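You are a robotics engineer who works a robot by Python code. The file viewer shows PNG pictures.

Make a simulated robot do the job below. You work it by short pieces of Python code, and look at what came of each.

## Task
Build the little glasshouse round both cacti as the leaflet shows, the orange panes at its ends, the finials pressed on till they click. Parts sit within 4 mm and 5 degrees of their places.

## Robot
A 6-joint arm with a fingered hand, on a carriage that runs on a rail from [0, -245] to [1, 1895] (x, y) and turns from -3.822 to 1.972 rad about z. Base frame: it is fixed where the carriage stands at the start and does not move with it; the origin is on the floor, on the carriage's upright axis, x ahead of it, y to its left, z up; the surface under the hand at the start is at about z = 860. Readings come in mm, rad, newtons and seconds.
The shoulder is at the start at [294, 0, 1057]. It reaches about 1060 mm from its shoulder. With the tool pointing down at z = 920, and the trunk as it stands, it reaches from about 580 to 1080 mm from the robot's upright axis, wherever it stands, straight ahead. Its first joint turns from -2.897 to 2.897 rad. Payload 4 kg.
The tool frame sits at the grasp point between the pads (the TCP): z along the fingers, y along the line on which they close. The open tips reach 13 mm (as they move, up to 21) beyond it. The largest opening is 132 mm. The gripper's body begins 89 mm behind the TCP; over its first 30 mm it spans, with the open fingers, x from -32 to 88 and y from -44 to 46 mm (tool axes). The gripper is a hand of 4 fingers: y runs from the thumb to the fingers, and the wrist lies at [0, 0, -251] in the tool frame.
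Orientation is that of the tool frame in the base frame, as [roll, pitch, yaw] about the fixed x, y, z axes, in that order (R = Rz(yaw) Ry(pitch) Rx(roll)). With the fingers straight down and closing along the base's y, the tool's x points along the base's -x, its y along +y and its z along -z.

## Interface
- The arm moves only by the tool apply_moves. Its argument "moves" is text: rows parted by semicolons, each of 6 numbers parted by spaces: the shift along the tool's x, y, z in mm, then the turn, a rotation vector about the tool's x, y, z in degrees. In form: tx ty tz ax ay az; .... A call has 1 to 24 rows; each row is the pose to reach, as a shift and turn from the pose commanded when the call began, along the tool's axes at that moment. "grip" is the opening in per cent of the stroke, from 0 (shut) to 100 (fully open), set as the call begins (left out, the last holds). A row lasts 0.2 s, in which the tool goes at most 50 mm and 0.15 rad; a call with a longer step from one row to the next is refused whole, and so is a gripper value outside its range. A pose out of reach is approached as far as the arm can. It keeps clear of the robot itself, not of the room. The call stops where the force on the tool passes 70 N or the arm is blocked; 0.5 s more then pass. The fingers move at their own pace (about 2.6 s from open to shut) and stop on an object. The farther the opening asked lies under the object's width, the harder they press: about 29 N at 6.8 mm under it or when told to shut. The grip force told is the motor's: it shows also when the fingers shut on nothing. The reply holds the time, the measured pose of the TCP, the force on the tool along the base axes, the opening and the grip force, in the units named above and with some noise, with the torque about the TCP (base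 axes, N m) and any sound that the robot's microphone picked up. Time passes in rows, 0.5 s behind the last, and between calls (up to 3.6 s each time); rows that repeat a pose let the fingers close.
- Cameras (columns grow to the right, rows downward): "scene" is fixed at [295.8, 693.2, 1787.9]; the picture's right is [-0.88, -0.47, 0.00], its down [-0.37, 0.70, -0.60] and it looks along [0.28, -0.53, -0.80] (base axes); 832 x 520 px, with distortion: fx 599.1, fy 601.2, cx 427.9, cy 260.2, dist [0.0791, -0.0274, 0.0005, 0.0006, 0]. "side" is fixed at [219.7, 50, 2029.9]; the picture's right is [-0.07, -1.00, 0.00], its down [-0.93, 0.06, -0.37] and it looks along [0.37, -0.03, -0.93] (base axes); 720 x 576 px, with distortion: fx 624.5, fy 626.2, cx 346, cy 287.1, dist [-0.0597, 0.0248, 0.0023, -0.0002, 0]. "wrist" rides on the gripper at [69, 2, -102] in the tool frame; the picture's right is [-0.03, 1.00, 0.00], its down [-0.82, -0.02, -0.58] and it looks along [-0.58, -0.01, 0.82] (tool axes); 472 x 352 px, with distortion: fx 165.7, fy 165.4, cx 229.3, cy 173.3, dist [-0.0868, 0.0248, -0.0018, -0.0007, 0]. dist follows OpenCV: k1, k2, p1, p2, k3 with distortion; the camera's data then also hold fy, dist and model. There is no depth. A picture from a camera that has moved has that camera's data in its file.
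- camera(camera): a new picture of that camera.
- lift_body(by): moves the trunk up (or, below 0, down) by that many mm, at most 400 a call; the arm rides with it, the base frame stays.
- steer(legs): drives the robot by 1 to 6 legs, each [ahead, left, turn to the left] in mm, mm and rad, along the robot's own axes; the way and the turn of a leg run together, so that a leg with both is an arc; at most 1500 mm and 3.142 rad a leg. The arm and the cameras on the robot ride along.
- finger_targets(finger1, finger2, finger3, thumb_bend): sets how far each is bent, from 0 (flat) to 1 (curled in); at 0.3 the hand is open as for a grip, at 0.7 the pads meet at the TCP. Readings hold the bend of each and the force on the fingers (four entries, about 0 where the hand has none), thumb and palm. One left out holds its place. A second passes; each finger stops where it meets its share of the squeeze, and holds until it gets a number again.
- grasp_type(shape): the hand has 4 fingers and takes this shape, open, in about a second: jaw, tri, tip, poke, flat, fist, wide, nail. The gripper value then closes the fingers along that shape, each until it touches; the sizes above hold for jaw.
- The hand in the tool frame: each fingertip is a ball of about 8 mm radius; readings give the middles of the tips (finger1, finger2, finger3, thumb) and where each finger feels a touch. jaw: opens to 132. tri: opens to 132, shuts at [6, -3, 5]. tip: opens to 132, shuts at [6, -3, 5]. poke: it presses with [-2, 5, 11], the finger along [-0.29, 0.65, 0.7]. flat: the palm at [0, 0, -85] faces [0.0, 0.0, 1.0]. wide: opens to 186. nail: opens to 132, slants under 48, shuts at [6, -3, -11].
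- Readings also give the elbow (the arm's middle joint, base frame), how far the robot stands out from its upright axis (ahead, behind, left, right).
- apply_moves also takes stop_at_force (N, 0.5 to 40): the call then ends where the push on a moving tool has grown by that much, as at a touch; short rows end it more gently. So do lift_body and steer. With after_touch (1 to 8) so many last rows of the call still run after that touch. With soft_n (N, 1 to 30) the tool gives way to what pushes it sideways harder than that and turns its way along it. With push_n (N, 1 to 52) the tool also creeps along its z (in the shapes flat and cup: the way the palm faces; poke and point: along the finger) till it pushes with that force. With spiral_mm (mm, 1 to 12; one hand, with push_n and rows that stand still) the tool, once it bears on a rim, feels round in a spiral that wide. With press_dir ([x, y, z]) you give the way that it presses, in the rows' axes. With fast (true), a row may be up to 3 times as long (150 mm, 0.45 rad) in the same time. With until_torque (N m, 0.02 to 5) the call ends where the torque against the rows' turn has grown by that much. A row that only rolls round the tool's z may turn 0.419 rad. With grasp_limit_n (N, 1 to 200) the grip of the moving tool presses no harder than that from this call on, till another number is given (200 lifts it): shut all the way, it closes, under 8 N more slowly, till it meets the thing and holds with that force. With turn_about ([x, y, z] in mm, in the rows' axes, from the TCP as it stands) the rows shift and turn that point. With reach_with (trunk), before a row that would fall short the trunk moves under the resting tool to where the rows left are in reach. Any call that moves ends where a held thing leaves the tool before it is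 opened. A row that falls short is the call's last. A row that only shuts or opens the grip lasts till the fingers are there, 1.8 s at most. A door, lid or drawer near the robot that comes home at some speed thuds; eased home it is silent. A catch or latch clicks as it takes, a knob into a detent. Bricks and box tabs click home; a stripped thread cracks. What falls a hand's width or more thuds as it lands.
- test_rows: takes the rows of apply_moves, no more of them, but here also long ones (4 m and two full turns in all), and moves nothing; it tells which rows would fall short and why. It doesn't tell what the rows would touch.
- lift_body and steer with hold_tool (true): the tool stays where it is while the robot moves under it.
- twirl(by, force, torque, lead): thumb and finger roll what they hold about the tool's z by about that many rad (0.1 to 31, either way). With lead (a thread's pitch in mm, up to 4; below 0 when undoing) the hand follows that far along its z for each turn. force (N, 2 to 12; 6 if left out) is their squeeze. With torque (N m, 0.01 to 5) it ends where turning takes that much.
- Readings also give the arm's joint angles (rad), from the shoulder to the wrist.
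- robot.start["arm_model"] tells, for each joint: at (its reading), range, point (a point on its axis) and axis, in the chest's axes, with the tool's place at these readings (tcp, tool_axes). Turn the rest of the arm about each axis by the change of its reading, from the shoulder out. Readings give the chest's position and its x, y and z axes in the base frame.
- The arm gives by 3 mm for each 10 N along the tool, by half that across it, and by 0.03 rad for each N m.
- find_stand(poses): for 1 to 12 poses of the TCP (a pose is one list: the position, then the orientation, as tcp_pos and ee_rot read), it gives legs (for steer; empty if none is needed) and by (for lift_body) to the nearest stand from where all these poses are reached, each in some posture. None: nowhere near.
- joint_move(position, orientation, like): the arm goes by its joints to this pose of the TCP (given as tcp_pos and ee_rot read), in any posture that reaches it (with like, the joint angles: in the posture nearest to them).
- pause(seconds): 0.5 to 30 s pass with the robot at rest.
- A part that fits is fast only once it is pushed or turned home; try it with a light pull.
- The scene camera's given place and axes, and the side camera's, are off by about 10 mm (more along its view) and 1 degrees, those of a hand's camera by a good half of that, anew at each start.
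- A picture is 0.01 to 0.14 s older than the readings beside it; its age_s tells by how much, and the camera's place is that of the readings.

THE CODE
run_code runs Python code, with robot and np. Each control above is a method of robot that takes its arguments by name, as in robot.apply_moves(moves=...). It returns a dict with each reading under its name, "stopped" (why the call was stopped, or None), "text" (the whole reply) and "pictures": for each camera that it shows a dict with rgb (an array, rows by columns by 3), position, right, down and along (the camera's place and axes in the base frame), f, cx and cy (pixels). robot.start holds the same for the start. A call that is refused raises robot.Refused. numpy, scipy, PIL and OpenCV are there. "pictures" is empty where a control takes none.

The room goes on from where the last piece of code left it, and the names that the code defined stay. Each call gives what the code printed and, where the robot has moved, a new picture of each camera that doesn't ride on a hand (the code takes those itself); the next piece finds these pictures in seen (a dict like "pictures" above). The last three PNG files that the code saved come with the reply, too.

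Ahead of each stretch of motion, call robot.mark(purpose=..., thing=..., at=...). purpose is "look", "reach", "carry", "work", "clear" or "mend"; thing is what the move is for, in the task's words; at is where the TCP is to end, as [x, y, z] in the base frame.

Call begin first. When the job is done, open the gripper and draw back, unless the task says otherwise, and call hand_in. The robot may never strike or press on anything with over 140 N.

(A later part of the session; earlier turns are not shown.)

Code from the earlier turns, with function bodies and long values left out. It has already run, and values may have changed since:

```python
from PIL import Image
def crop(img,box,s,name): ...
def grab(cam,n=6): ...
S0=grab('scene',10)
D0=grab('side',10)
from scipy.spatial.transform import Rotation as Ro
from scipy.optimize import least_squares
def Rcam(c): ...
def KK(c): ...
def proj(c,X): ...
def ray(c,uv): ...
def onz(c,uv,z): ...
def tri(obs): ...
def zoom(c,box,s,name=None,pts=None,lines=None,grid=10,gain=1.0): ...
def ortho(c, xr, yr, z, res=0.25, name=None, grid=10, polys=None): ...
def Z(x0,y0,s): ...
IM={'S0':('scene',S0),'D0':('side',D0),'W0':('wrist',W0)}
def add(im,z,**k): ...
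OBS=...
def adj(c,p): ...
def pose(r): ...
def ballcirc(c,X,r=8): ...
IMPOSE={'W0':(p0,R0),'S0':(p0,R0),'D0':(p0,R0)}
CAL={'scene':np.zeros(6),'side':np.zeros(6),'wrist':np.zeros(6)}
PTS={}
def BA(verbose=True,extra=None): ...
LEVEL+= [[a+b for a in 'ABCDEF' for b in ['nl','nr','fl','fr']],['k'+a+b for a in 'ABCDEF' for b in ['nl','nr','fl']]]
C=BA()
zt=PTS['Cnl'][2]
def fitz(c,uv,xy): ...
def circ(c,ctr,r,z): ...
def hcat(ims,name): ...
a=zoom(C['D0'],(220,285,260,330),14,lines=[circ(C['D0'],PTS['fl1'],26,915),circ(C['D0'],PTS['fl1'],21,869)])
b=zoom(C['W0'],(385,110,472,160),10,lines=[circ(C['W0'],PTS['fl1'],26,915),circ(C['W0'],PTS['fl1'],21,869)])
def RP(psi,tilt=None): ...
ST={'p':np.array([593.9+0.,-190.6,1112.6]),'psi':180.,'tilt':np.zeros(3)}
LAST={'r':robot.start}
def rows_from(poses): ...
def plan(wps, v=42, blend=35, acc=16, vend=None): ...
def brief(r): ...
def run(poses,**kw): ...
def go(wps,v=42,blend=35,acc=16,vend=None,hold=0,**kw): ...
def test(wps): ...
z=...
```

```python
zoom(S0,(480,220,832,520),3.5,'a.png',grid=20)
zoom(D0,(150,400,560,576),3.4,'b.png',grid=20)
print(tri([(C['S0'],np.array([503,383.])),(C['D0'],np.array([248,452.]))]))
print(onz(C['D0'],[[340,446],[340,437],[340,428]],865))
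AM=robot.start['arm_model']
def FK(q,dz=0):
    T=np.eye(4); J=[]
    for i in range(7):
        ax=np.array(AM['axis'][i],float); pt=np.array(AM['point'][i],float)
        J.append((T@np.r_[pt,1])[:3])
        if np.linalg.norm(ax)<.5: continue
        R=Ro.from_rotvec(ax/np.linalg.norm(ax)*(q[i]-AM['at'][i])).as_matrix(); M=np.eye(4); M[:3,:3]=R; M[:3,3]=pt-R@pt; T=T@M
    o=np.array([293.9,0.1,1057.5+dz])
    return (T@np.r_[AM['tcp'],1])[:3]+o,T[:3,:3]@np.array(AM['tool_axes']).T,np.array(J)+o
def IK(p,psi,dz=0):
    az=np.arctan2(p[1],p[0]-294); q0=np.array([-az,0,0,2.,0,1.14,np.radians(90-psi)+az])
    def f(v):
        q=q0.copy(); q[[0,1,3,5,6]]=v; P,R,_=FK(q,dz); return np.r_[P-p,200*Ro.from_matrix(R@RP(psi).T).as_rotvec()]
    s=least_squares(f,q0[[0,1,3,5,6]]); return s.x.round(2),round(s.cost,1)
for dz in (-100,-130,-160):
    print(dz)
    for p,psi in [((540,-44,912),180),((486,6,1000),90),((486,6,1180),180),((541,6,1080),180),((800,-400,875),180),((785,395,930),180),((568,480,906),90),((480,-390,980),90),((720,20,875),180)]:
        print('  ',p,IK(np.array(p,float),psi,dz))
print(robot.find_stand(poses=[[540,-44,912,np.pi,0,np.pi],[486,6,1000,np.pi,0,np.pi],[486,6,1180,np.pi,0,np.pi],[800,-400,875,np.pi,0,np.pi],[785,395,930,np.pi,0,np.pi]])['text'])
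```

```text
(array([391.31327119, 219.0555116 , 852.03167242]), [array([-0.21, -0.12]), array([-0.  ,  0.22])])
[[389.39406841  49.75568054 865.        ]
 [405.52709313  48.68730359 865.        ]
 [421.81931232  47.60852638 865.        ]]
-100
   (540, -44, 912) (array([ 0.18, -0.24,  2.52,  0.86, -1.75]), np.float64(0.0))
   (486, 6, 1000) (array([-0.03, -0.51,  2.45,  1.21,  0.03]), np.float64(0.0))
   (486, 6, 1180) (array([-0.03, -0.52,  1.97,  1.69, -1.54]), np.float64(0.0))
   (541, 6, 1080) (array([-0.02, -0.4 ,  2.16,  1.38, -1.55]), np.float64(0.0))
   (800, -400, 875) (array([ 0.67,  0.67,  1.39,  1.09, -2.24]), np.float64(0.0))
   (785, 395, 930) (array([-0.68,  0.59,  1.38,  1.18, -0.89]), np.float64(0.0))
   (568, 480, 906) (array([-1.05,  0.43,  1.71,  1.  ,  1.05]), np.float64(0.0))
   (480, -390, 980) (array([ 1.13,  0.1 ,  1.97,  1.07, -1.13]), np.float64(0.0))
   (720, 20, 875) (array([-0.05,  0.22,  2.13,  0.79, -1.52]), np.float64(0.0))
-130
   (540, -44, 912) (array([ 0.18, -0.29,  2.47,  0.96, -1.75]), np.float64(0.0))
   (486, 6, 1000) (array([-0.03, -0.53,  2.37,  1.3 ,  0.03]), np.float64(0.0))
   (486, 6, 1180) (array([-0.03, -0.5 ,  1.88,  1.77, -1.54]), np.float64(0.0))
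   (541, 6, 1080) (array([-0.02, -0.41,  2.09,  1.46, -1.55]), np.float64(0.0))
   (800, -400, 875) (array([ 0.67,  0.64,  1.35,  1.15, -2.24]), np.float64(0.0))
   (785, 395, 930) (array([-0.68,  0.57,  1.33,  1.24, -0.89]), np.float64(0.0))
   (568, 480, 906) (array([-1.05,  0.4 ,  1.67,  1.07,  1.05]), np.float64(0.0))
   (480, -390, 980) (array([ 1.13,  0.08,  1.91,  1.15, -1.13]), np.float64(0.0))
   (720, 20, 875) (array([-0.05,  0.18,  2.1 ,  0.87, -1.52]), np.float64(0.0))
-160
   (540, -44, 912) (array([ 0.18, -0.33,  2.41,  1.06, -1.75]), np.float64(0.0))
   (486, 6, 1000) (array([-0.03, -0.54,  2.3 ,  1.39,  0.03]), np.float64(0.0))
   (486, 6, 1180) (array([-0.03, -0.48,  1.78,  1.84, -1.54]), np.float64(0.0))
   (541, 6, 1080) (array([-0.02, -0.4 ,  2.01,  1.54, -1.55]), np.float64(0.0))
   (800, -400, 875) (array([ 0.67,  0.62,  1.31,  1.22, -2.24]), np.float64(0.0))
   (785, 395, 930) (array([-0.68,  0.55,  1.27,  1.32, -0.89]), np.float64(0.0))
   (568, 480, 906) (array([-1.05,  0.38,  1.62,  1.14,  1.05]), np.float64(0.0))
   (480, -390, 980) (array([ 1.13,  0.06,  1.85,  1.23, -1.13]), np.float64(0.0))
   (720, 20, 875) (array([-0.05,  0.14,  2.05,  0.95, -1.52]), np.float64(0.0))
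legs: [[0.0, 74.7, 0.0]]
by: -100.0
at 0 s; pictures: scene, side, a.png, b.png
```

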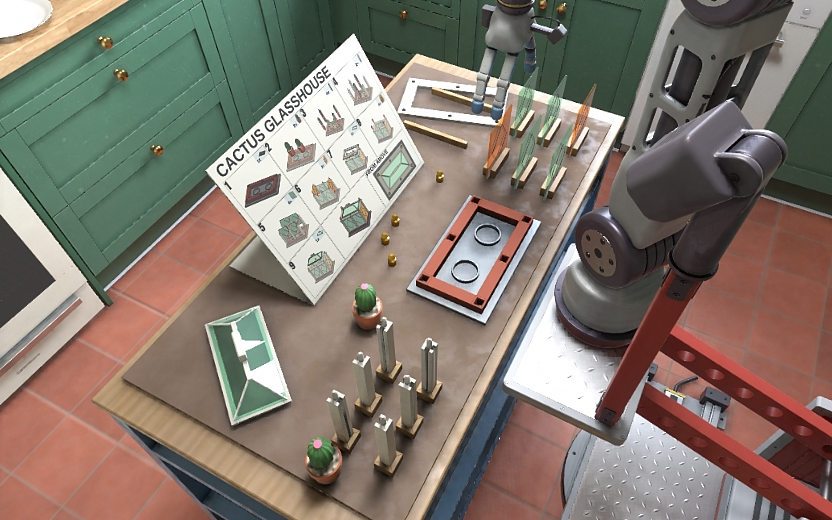

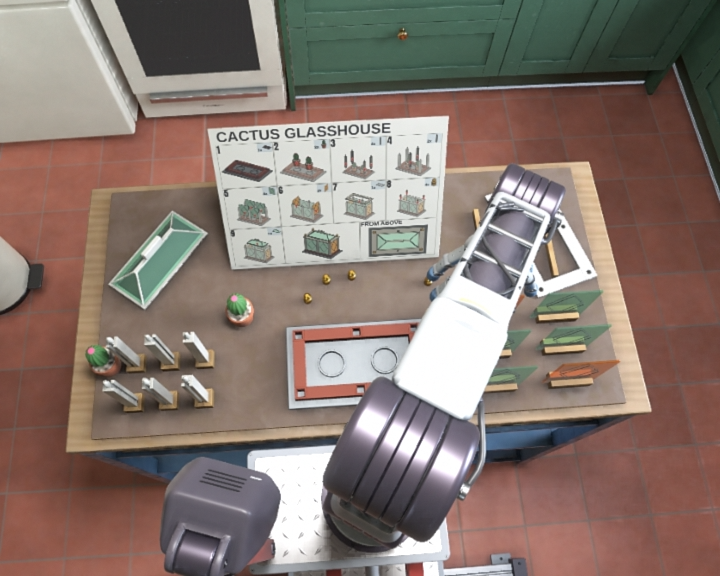

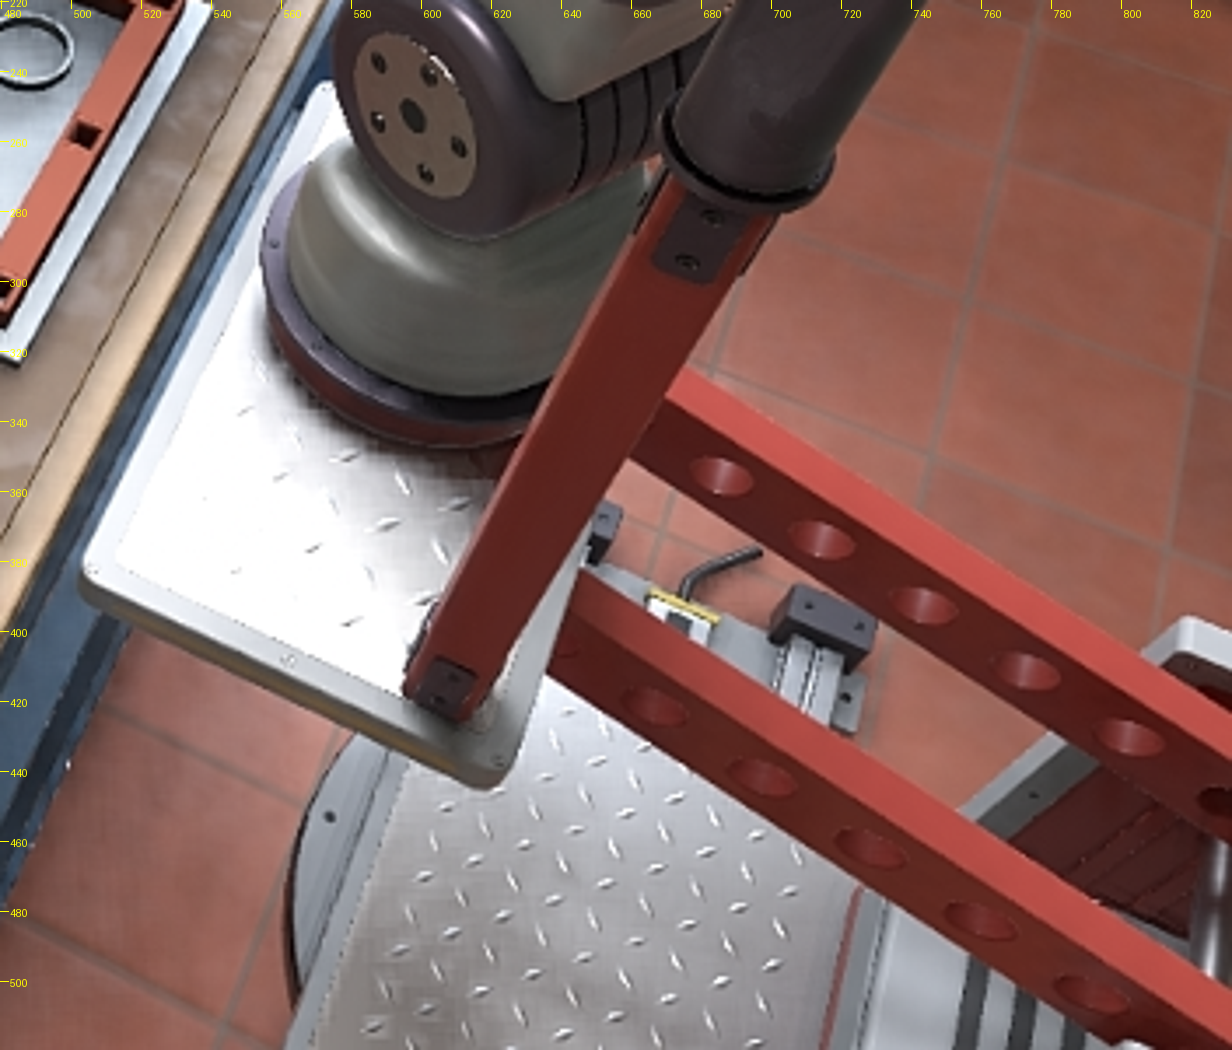

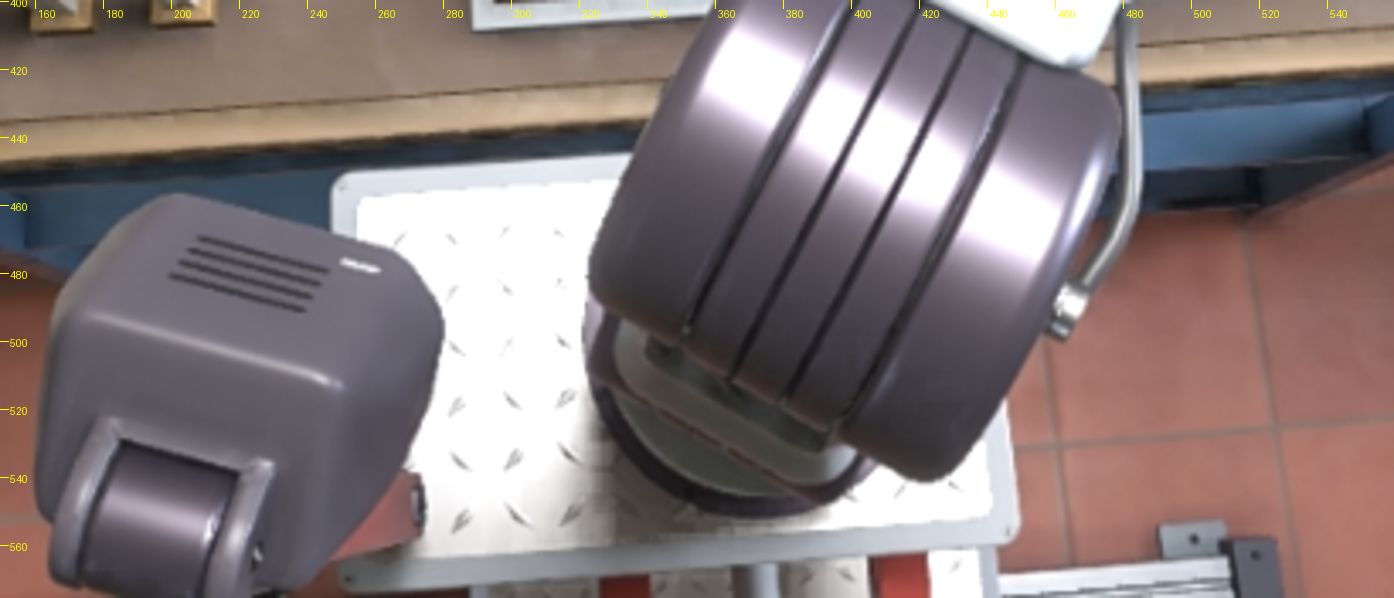

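```python
def snap(name,n=5,fixed=False):
    w=grab('wrist',n); IM[name]=('wrist',w); IMPOSE[name]=pose(LAST['r']); C[name]=adj(w,CAL['wrist']); RD[name]=LAST['r']
    return C[name]
def fix(cam,n=6):
    return adj(grab(cam,n),CAL[cam])
RD={}
robot.mark(purpose='reach',thing='first cactus',at=[648,224,906])
r=go([((648,224,1112),210)],grip=58)
print(r['text'])
w=snap('W1'); zoom(w,(0,0,472,352),3,'a.png',grid=20,pts=proj(w,[PTS[n] for n in PTS]))
```

```text
t 3.1 tcp [ 647.6  223.6 1111.2] err [-0.4 -0.4 -0.8] rot [-0.16 -0.02  0.06] F [0.0, 0.0, -0.2] T [0.02, 0.01, -0.06] gap 77.7 gf 0.1 stop None
    joints allow a turn about the tool's z of: [4.538, -1.396]
time_s: 3.1
tcp_pos: [647.6, 223.6, 1111.2]
ee_rot: [-3.139, -0.001, -2.617]
ft_force: [0.0, 0.0, -0.2]
wrist_torque: [0.02, 0.01, -0.06]
finger_gap: 77.7
finger_force: 0.1
shape: jaw
bend: [0.47, 0.47, 0.47, 0.47]
finger forces: [0.0, 0.1, 0.0, 0.0, 0.0, 0.1]
fingertips: [[18.2, 46.2, 6.6], [-17.7, 46.0, 5.6], [-17.8, -45.6, 6.4], [18.3, -47.5, 5.7]]
joint angles: [-0.565, 0.045, 0.0, 1.943, -0.003, 1.155, -1.529]
elbow: [344.9, 33.4, 1477.5]
joints allow a turn about the tool's z of: [4.538, -1.396]
trunk travel left (down, up): [-373.0, 255.0]
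robot x, y, heading: [-1.7, 2.7, -0.005]
stands out: [708.0, 300.0, 2125.0, 475.0]
chest position: [293.9, 0.1, 1057.5]
chest axes: [[1.0, 0.0, 0.0], [0.0, 1.0, 0.0], [0.0, 0.0, 1.0]]
at 3 s; pictures: scene, side, a.png
```

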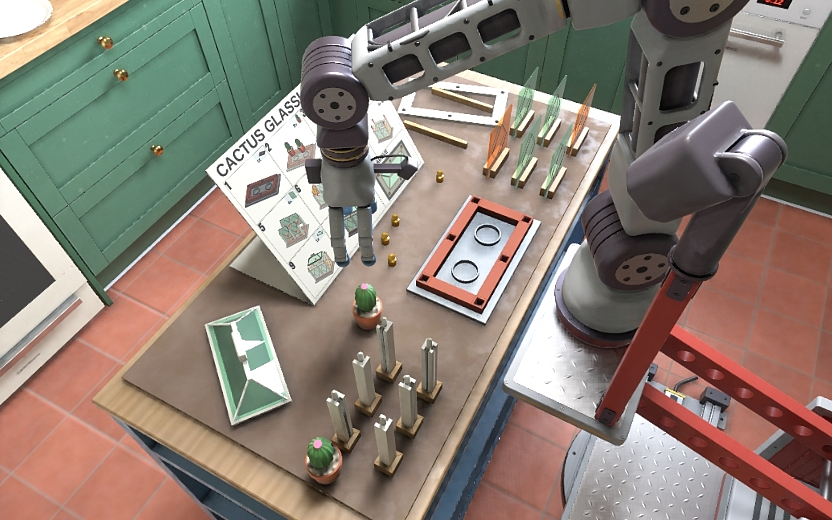

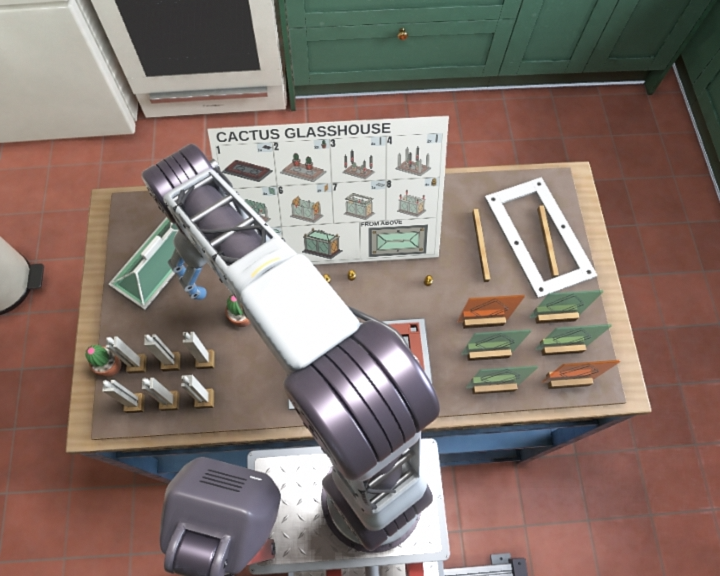

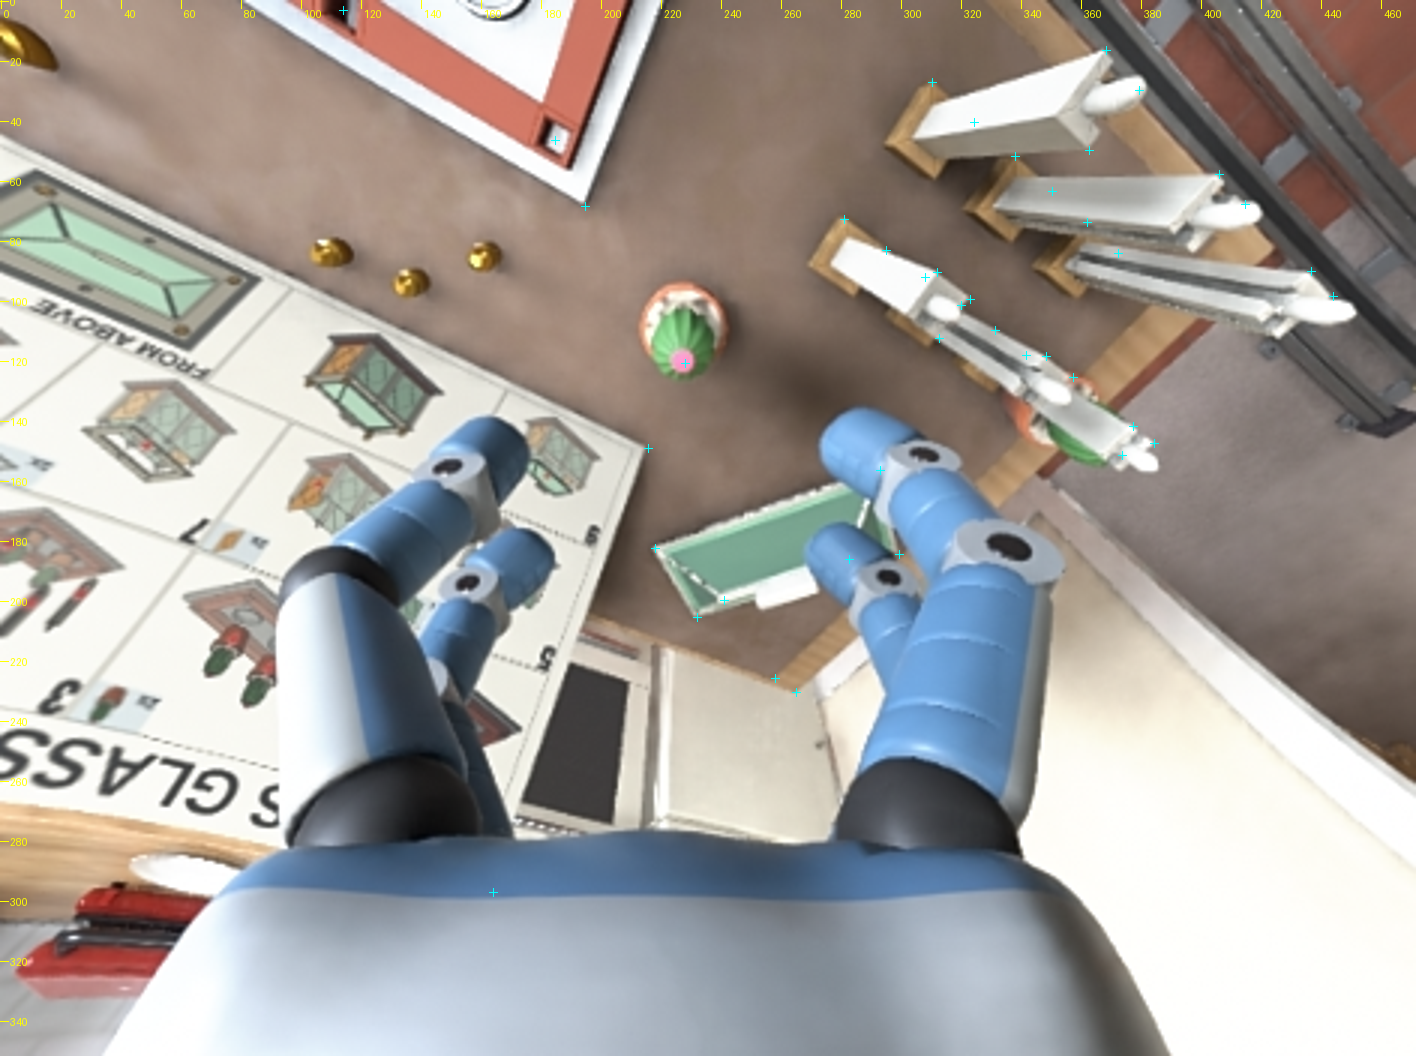

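```python
S1=grab('scene',8); D1=grab('side',8)
zoom(C['W1'],(260,5,460,165),7.5,'a.png')
zoom(C['W1'],(90,0,310,215),6.5,'b.png')
zoom(D1,(415,168,625,400),6,'c.png')
```

```text
at 3 s; pictures: a.png, b.png, c.png
```

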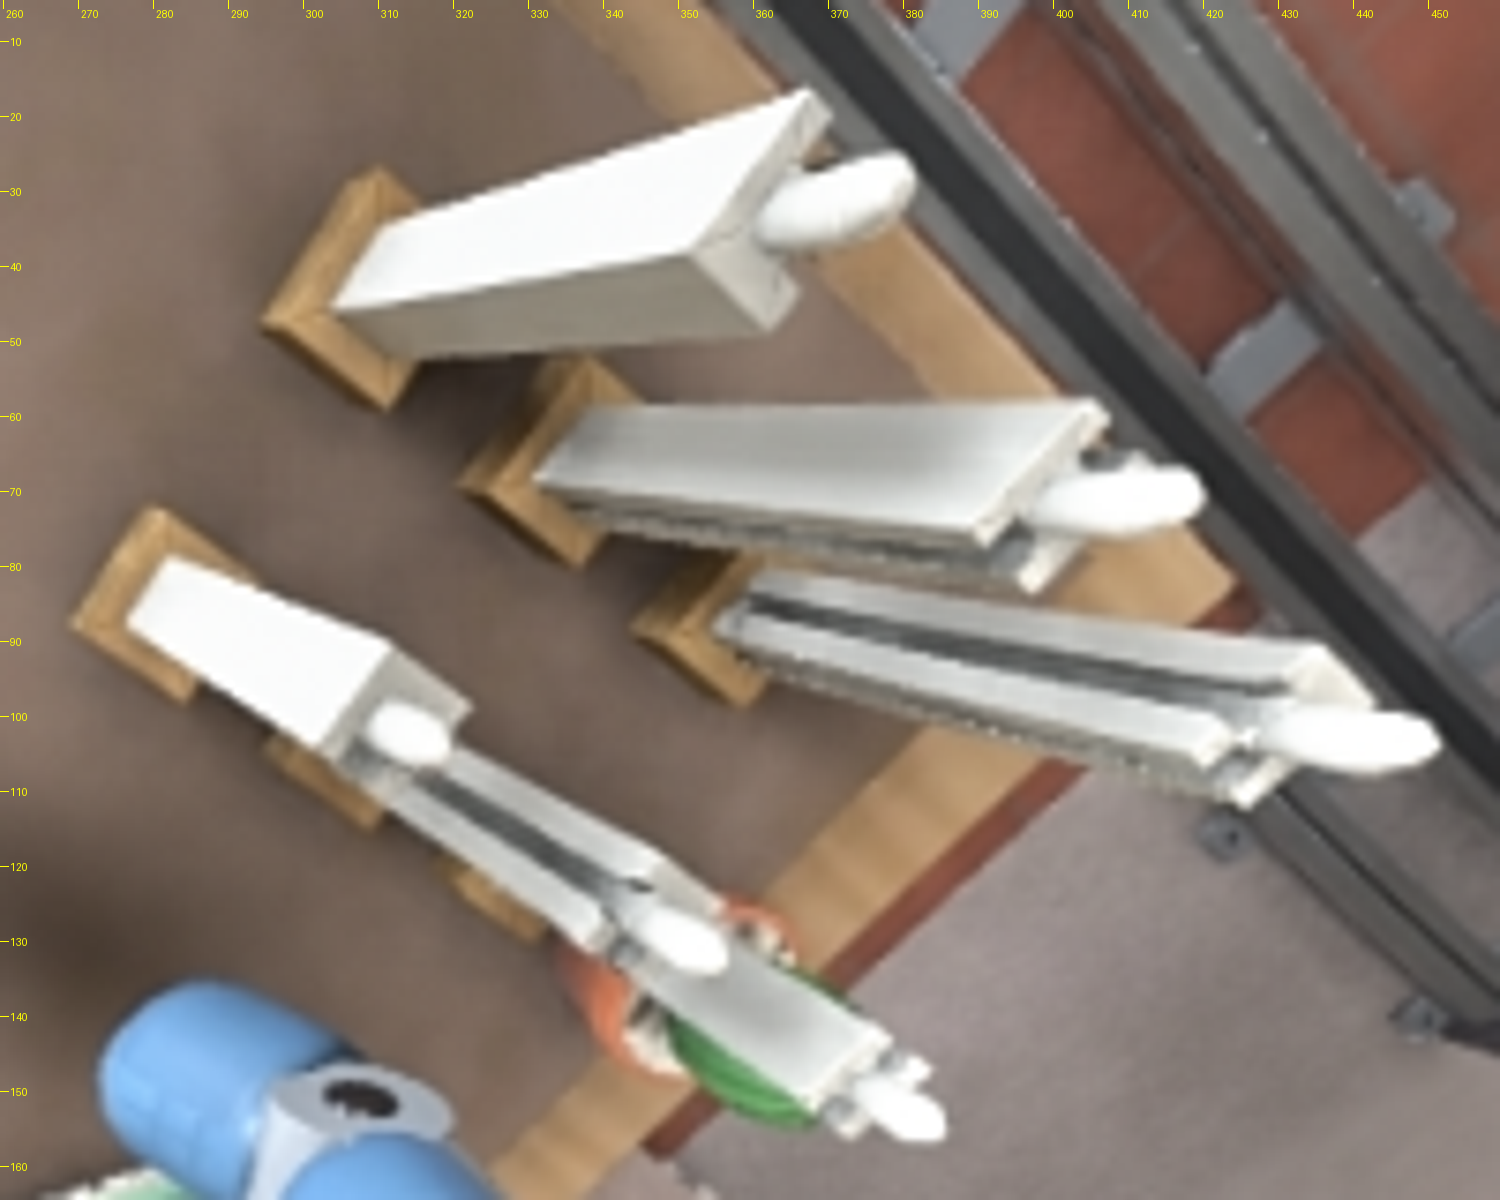

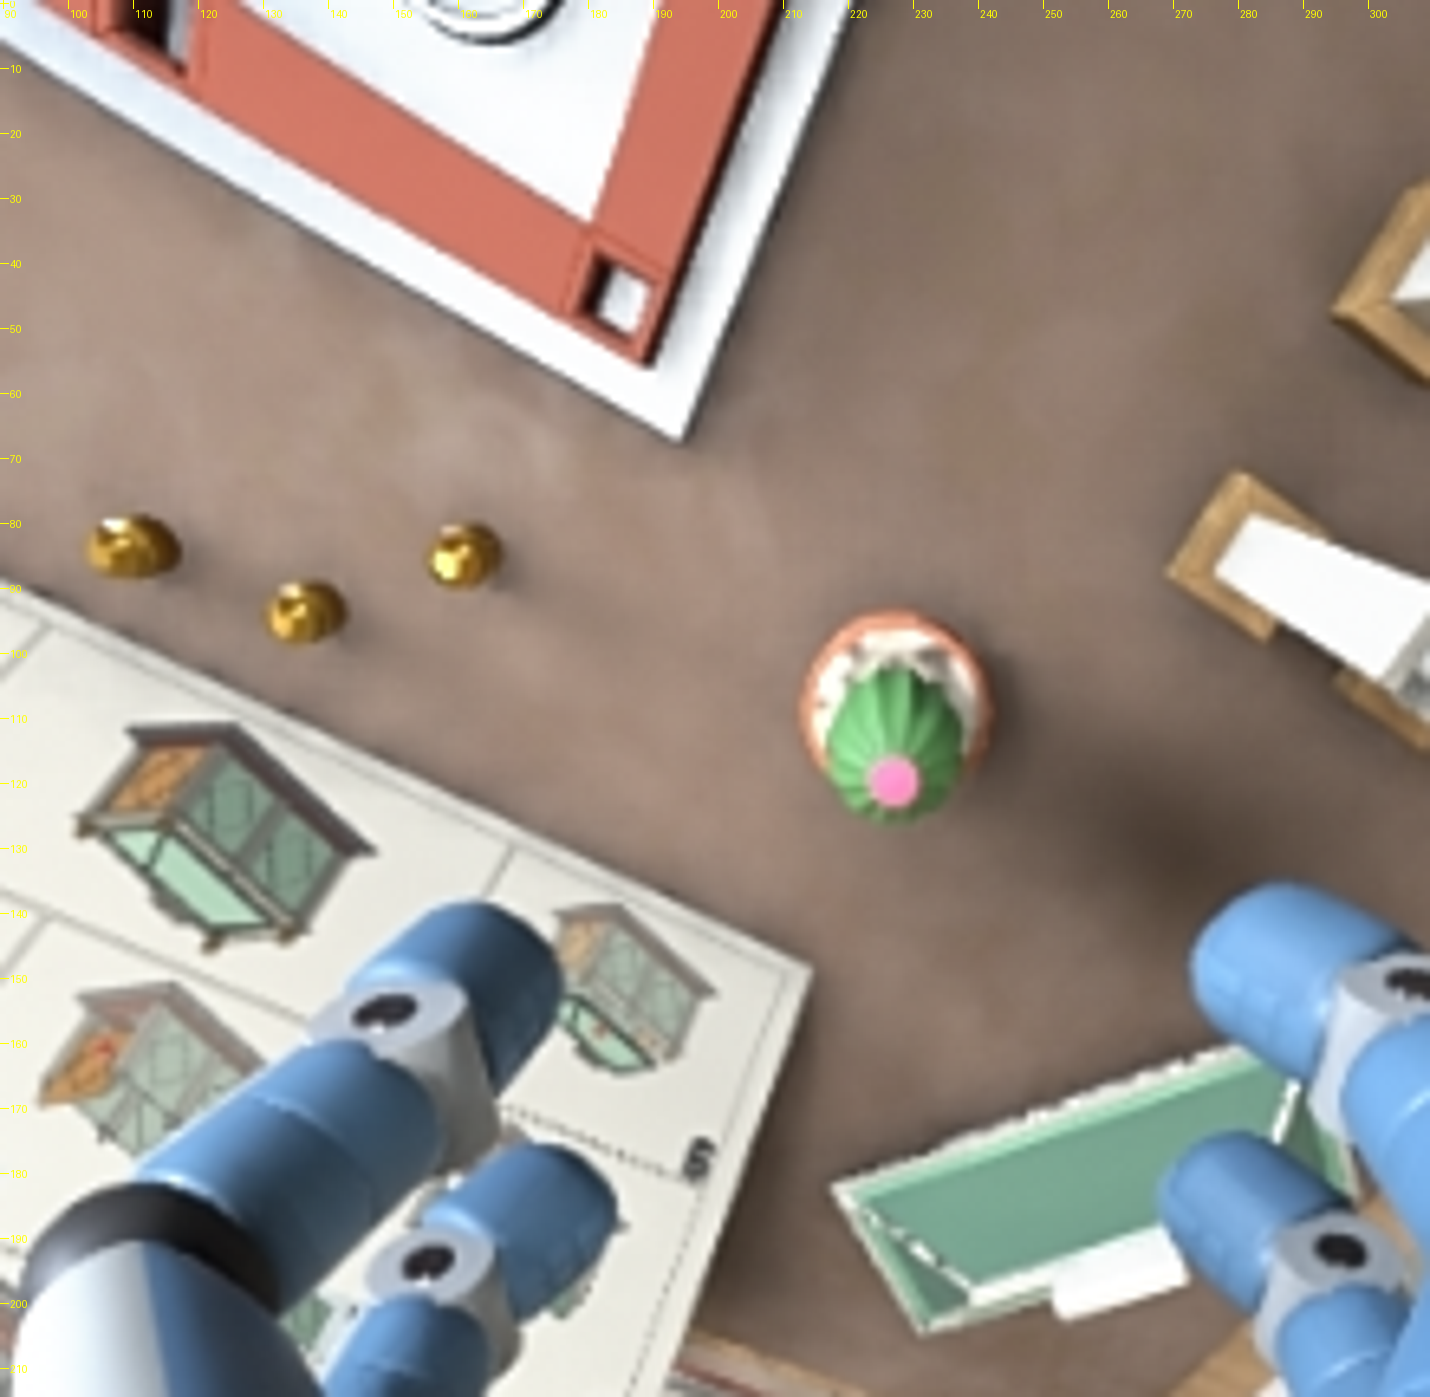

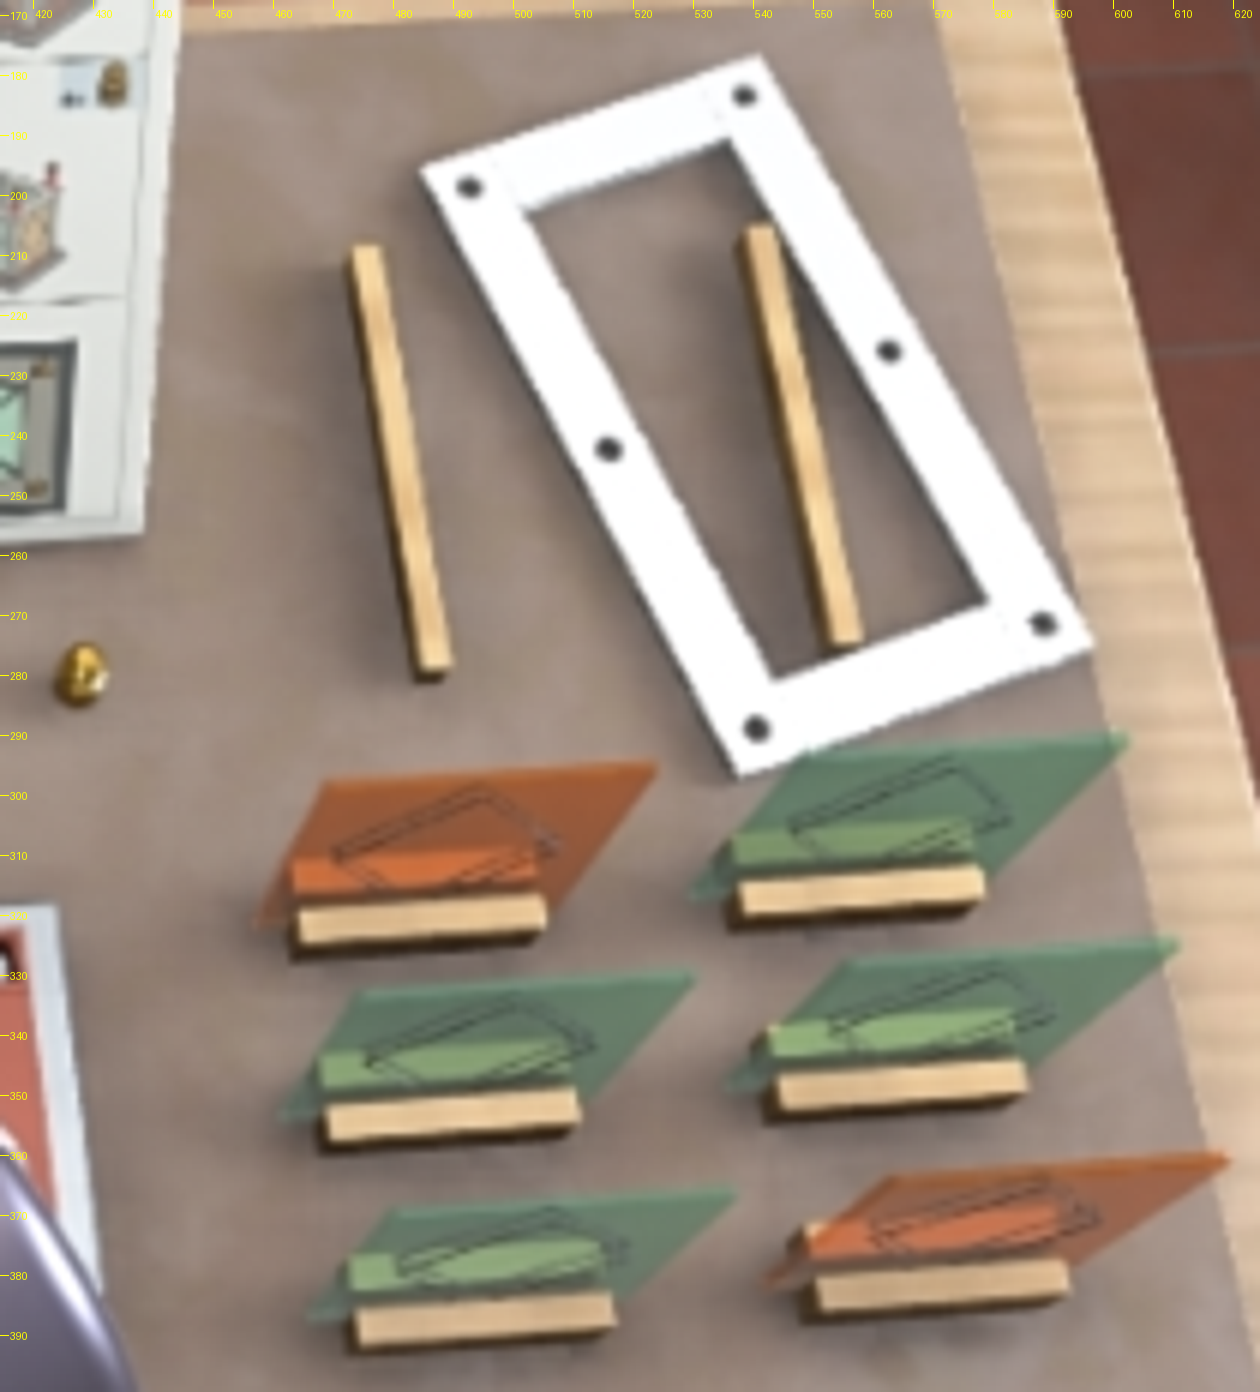

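```python
add('W1',Z(260,5,7.5),Fnr=(810,88),Ffr=(694,252),Ffl=(768,333),kFnr=(377,166),kFfr=(262,321),kFfl=(388,410),Enr=(1096,398),Efr=(975,528),Efl=(1032,593),kEfr=(457,484),kEfl=(581,568),Dnr=(1322,645),Dfl=(1247,808),kDfl=(747,709),kCnr=(156,505),kCfr=(71,622),kCfl=(187,703),Cnr=(393,642),Cnl=(473,708),Anr=(878,1025),Afl=(850,1139),kBfl=(375,830))
add('W1',Z(90,0,6.5),sFL=(618,292),pFL=(682,441),lBL=(813,968),roof1=(829,1186),roof2=(924,1337),fl1=(894,781))
add('D0',Z(415,168,6),hFL=(469,187),hFR=(744,96),hML=(609,449),pFR=(56,906),gq4=(325,781),gq5=(357,992),gq6=(391,1211),gq2=(845,962),gq3=(890,1178))
add('W0',Z(0,0,6),gq4=(1350,815),gq5=(1340,526),gq6=(1317,127),gq3=(528,157))
LEVEL[6]+=['gq3','gq4','gq5','gq6']
C=BA()
def show(pre):
    for n in PTS:
        if any(n.startswith(p) for p in pre): print(n,np.round(PTS[n],1),end=' | ')
    print()
show(['s','p','r','fl']); show('ABCDEF'); show(['k']); show(['h','g','m','l'])
w=C['W1']
zoom(w,(205,85,250,135),14,'a.png',lines=[circ(w,(648,224),26,910),circ(w,(648,224),21,864)])
```

```text
scene [10.9  2.5 15.4] [-0.69 -0.08 -0.06]
side [-9.2 -5.2  9.8] [-0.51 -0.43  0.12]
wrist [  2.9  -1.6 -12.2] [ 0.26 -0.11  0.28]
tipd [1.11809513 0.05937984] cost 93.36187048956326
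S0 rms 0.22 [] 
D0 rms 0.26 [('kAnr', array([-1.1, -0.2]))] 
W0 rms 0.22 [] [ 0.   0.  -0.1]
W1 rms 0.21 [] [ 0.  -0.   0.1]
fl1 [649.4 224.1 970.2] | fl2 [567.7 477.3 970.2] | pFL [620.  138.9 876.2] | pFR [ 619.  -129.9  876.3] | pNL [462.  139.1 876.4] | pNR [ 462.4 -129.9  876.2] | rL [540.1  55.5 883.1] | rR [540.  -44.8 883.1] | rid1 [826.8 357.9 917.3] | rid2 [741.  425.4 913.3] | roof1 [834.1 292.9 877.3] | roof2 [892.8 368.5 877.4] | roof3 [734.2 490.3 877.4] | roof4 [675.3 414.9 877.3] | sFL [595.7 114.7 895.2] | sFM [596.2   4.8 895. ] | sFR [ 595.8 -104.9  895.1] | sNL [486.5 114.9 895.1] | sNM [486.    5.6 895.2] | sNR [ 486.2 -104.9  895.1] | 
Anl [ 557.4  433.9 1015.4] | Anr [ 557.3  415.7 1015.2] | Bnl [ 557.2  369.3 1015.4] | Bnr [ 557.1  350.9 1015.4] | Cfl [ 575.5  304.2 1015.4] | Cnl [ 557.7  304.3 1015.3] | Cnr [ 557.1  285.9 1015.4] | Dnl [ 482.6  434.1 1015.4] | Dnr [ 482.5  416.  1015.2] | Enl [ 482.5  369.2 1015.4] | Enr [ 482.2  351.5 1015.3] | Ffl [ 500.6  304.1 1015.2] | Fnl [ 482.6  304.5 1015.5] | Fnr [ 482.4  286.3 1015.3] | Afl [ 575.7  433.6 1015.3] | Dfl [ 500.6  433.9 1015.4] | Efl [ 500.6  368.6 1015.4] | Efr [ 500.   351.5 1015.5] | Ffr [ 500.3  286.8 1015.5] | 
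kAnl [551.  441.  884.3] | kAnr [550.4 408.3 884.1] | kBnl [550.6 375.7 884.3] | kBnr [550.3 343.  884.1] | kCnl [550.8 310.7 884.3] | kCnr [550.4 277.2 884. ] | kDnl [475.9 440.8 884.4] | kDnr [475.5 408.6 884.1] | kEnl [475.8 376.  884.3] | kEnr [474.9 343.5 884.1] | kFnl [475.9 311.2 884.3] | kFnr [475.2 278.1 884. ] | kBfl [582.4 376.3 884.4] | kCfl [582.7 311.  884.3] | kDfl [507.1 441.1 884.3] | kEfl [507.2 376.3 884.3] | kFfl [507.5 310.6 884.3] | 
gp1 [ 609.7 -439.1  994. ] | gp2 [ 545.5 -439.1  994. ] | gp3 [ 480.  -439.2  993.9] | gp4 [ 610.1 -294.4  994. ] | gp5 [ 545.5 -294.4  993.9] | gp6 [ 480.9 -293.7  993.9] | hFL [ 876.8 -308.7  873.7] | hFR [ 908.  -413.8  874.9] | hML [ 771.5 -340.2  873.8] | hMR [ 802.5 -445.2  874.6] | hNL [ 665.6 -371.9  873.5] | lBL [751.1 244.8 872.1] | lBR [ 751.3 -175.4  872.1] | lTL [ 901.1  244.7 1133. ] | lTR [ 901.1 -175.5 1133. ] | mFL [950.5 504.9 863.7] | mFR [ 951.5 -496.6  863.7] | mNR [ 430.2 -494.9  863.7] | gq3 [ 480.4 -338.2  994. ] | gq4 [ 611.6 -194.2  994. ] | gq5 [ 546.6 -194.   994. ] | gq6 [ 481.1 -194.9  994. ] |
at 3 s; pictures: a.png
```

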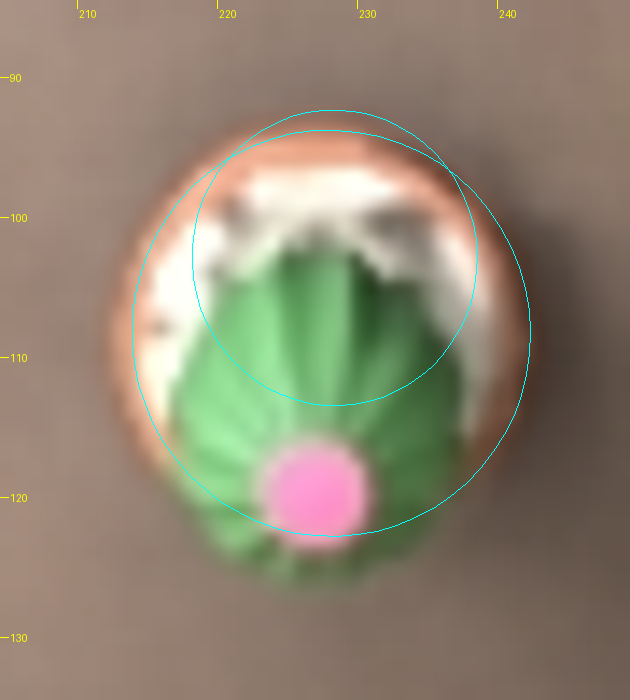

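```python
r=robot.lift_body(by=-130); LAST['r']=r
print(r['text'])
w=snap('W2'); zoom(w,(0,0,472,352),3,'a.png',grid=20,pts=proj(w,[PTS[n] for n in PTS]),lines=[circ(w,(648.7,222.8),26,911)])
```

```text
time_s: 5.2
tcp_pos: [646.1, 224.0, 982.2]
ee_rot: [-3.14, -0.001, -2.617]
ft_force: [0.0, 1.0, -0.5]
wrist_torque: [0.01, 0.03, 0.01]
finger_gap: 77.7
finger_force: 0.0
shape: jaw
bend: [0.47, 0.47, 0.47, 0.47]
finger forces: [0.0, 0.0, 0.0, 0.0, 0.0, 0.1]
fingertips: [[18.2, 46.2, 6.6], [-17.7, 46.0, 5.6], [-17.8, -45.6, 6.4], [18.3, -47.5, 5.7]]
joint angles: [-0.6, -0.003, 0.0, 1.998, -0.002, 1.148, -1.494]
elbow: [352.0, 25.1, 1351.6]
trunk travel left (down, up): [-243.0, 385.0]
robot x, y, heading: [-1.7, 2.7, -0.005]
stands out: [708.0, 300.0, 2125.0, 475.0]
chest position: [319.2, 0.1, 927.9]
chest axes: [[1.0, 0.0, 0.0], [0.0, 1.0, 0.0], [0.0, 0.0, 1.0]]
at 5 s; pictures: scene, side, a.png
```

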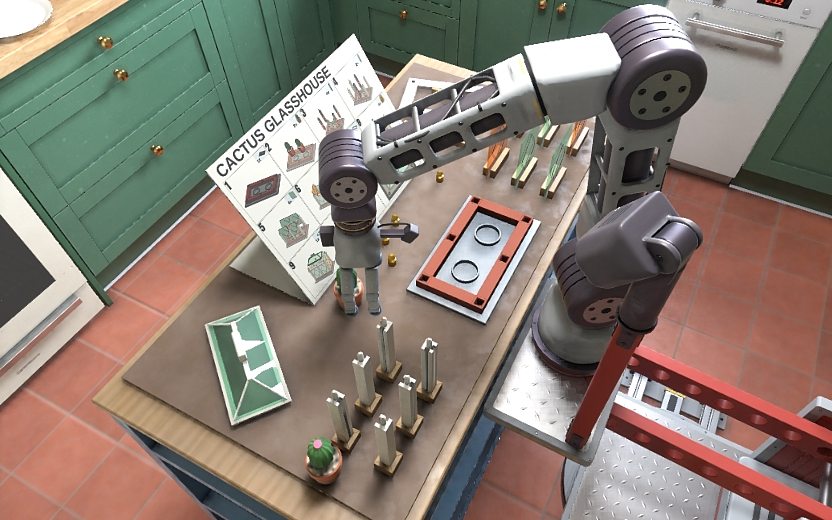

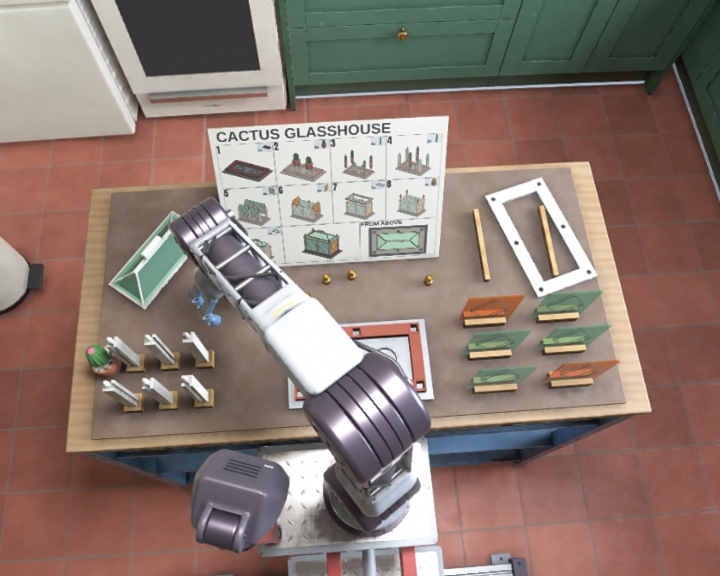

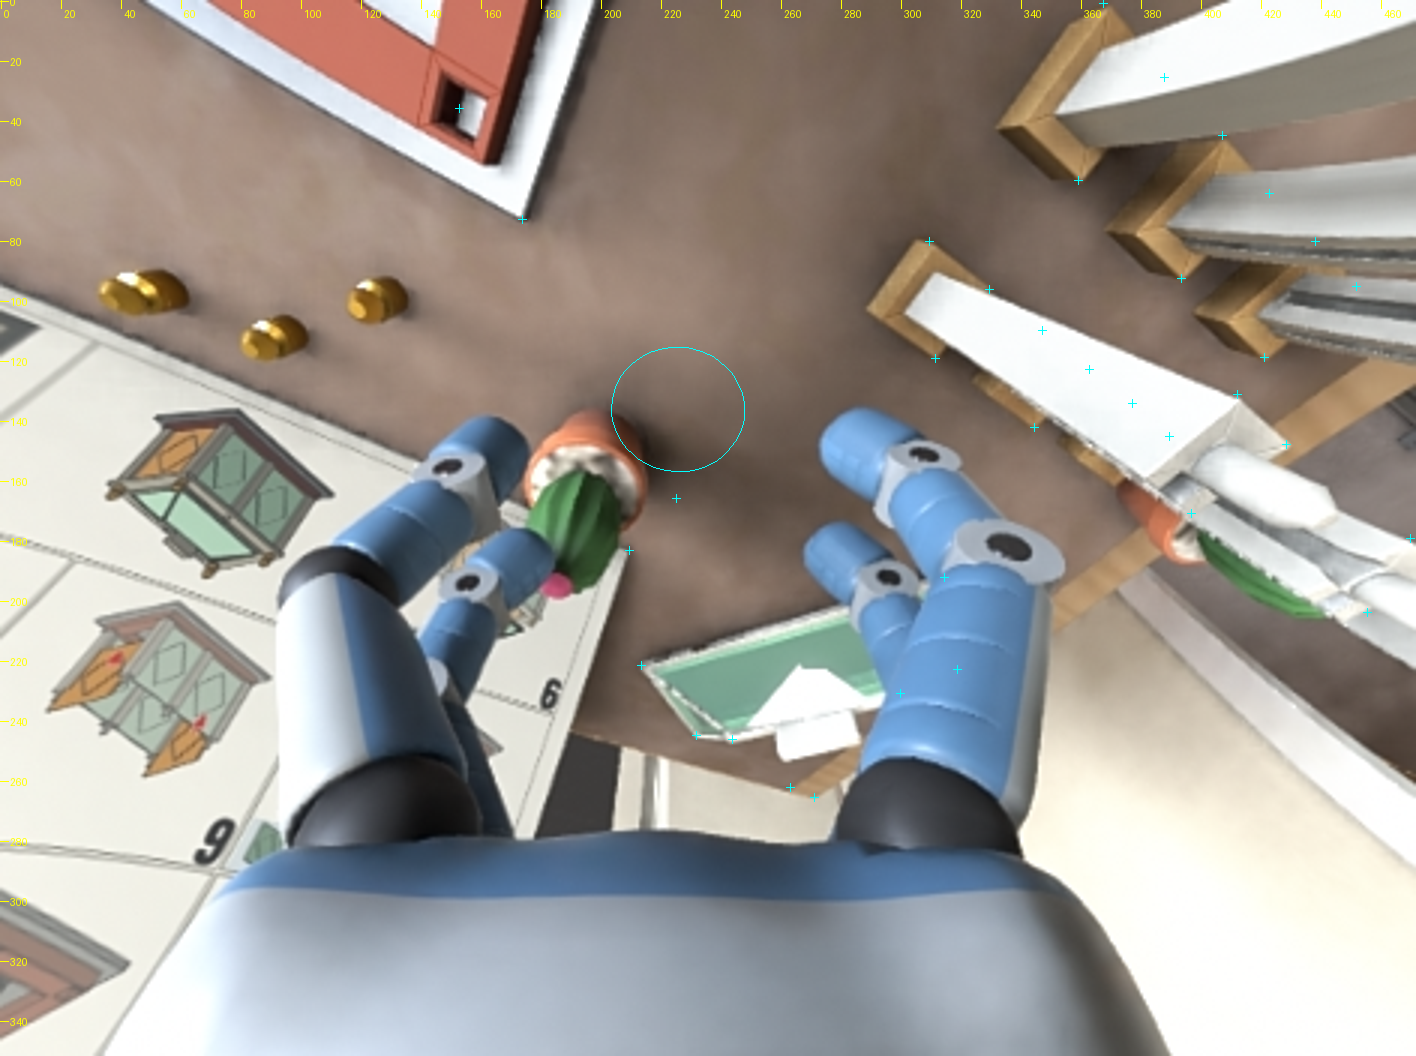

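```python
S2=fix('scene'); D2=fix('side'); w=snap('W2')
a=zoom(S2,(310,240,410,340),8); b=zoom(w,(160,125,240,210),9.4); hcat([a,b],'a.png')
d=np.abs(S2['f32']-S1['f32']).max(2); e=np.abs(D2['f32']-D1['f32']).max(2)
hcat([Image.fromarray(np.clip(d*4,0,255).astype(np.uint8)).convert('RGB'),Image.fromarray(np.clip(e*4,0,255).astype(np.uint8)).convert('RGB')],'b.png')
print(onz(w,[[185.5,194.7]],970.2))
```

```text
[[699.696482   205.57391374 970.2       ]]
at 5 s; pictures: a.png, b.png
```

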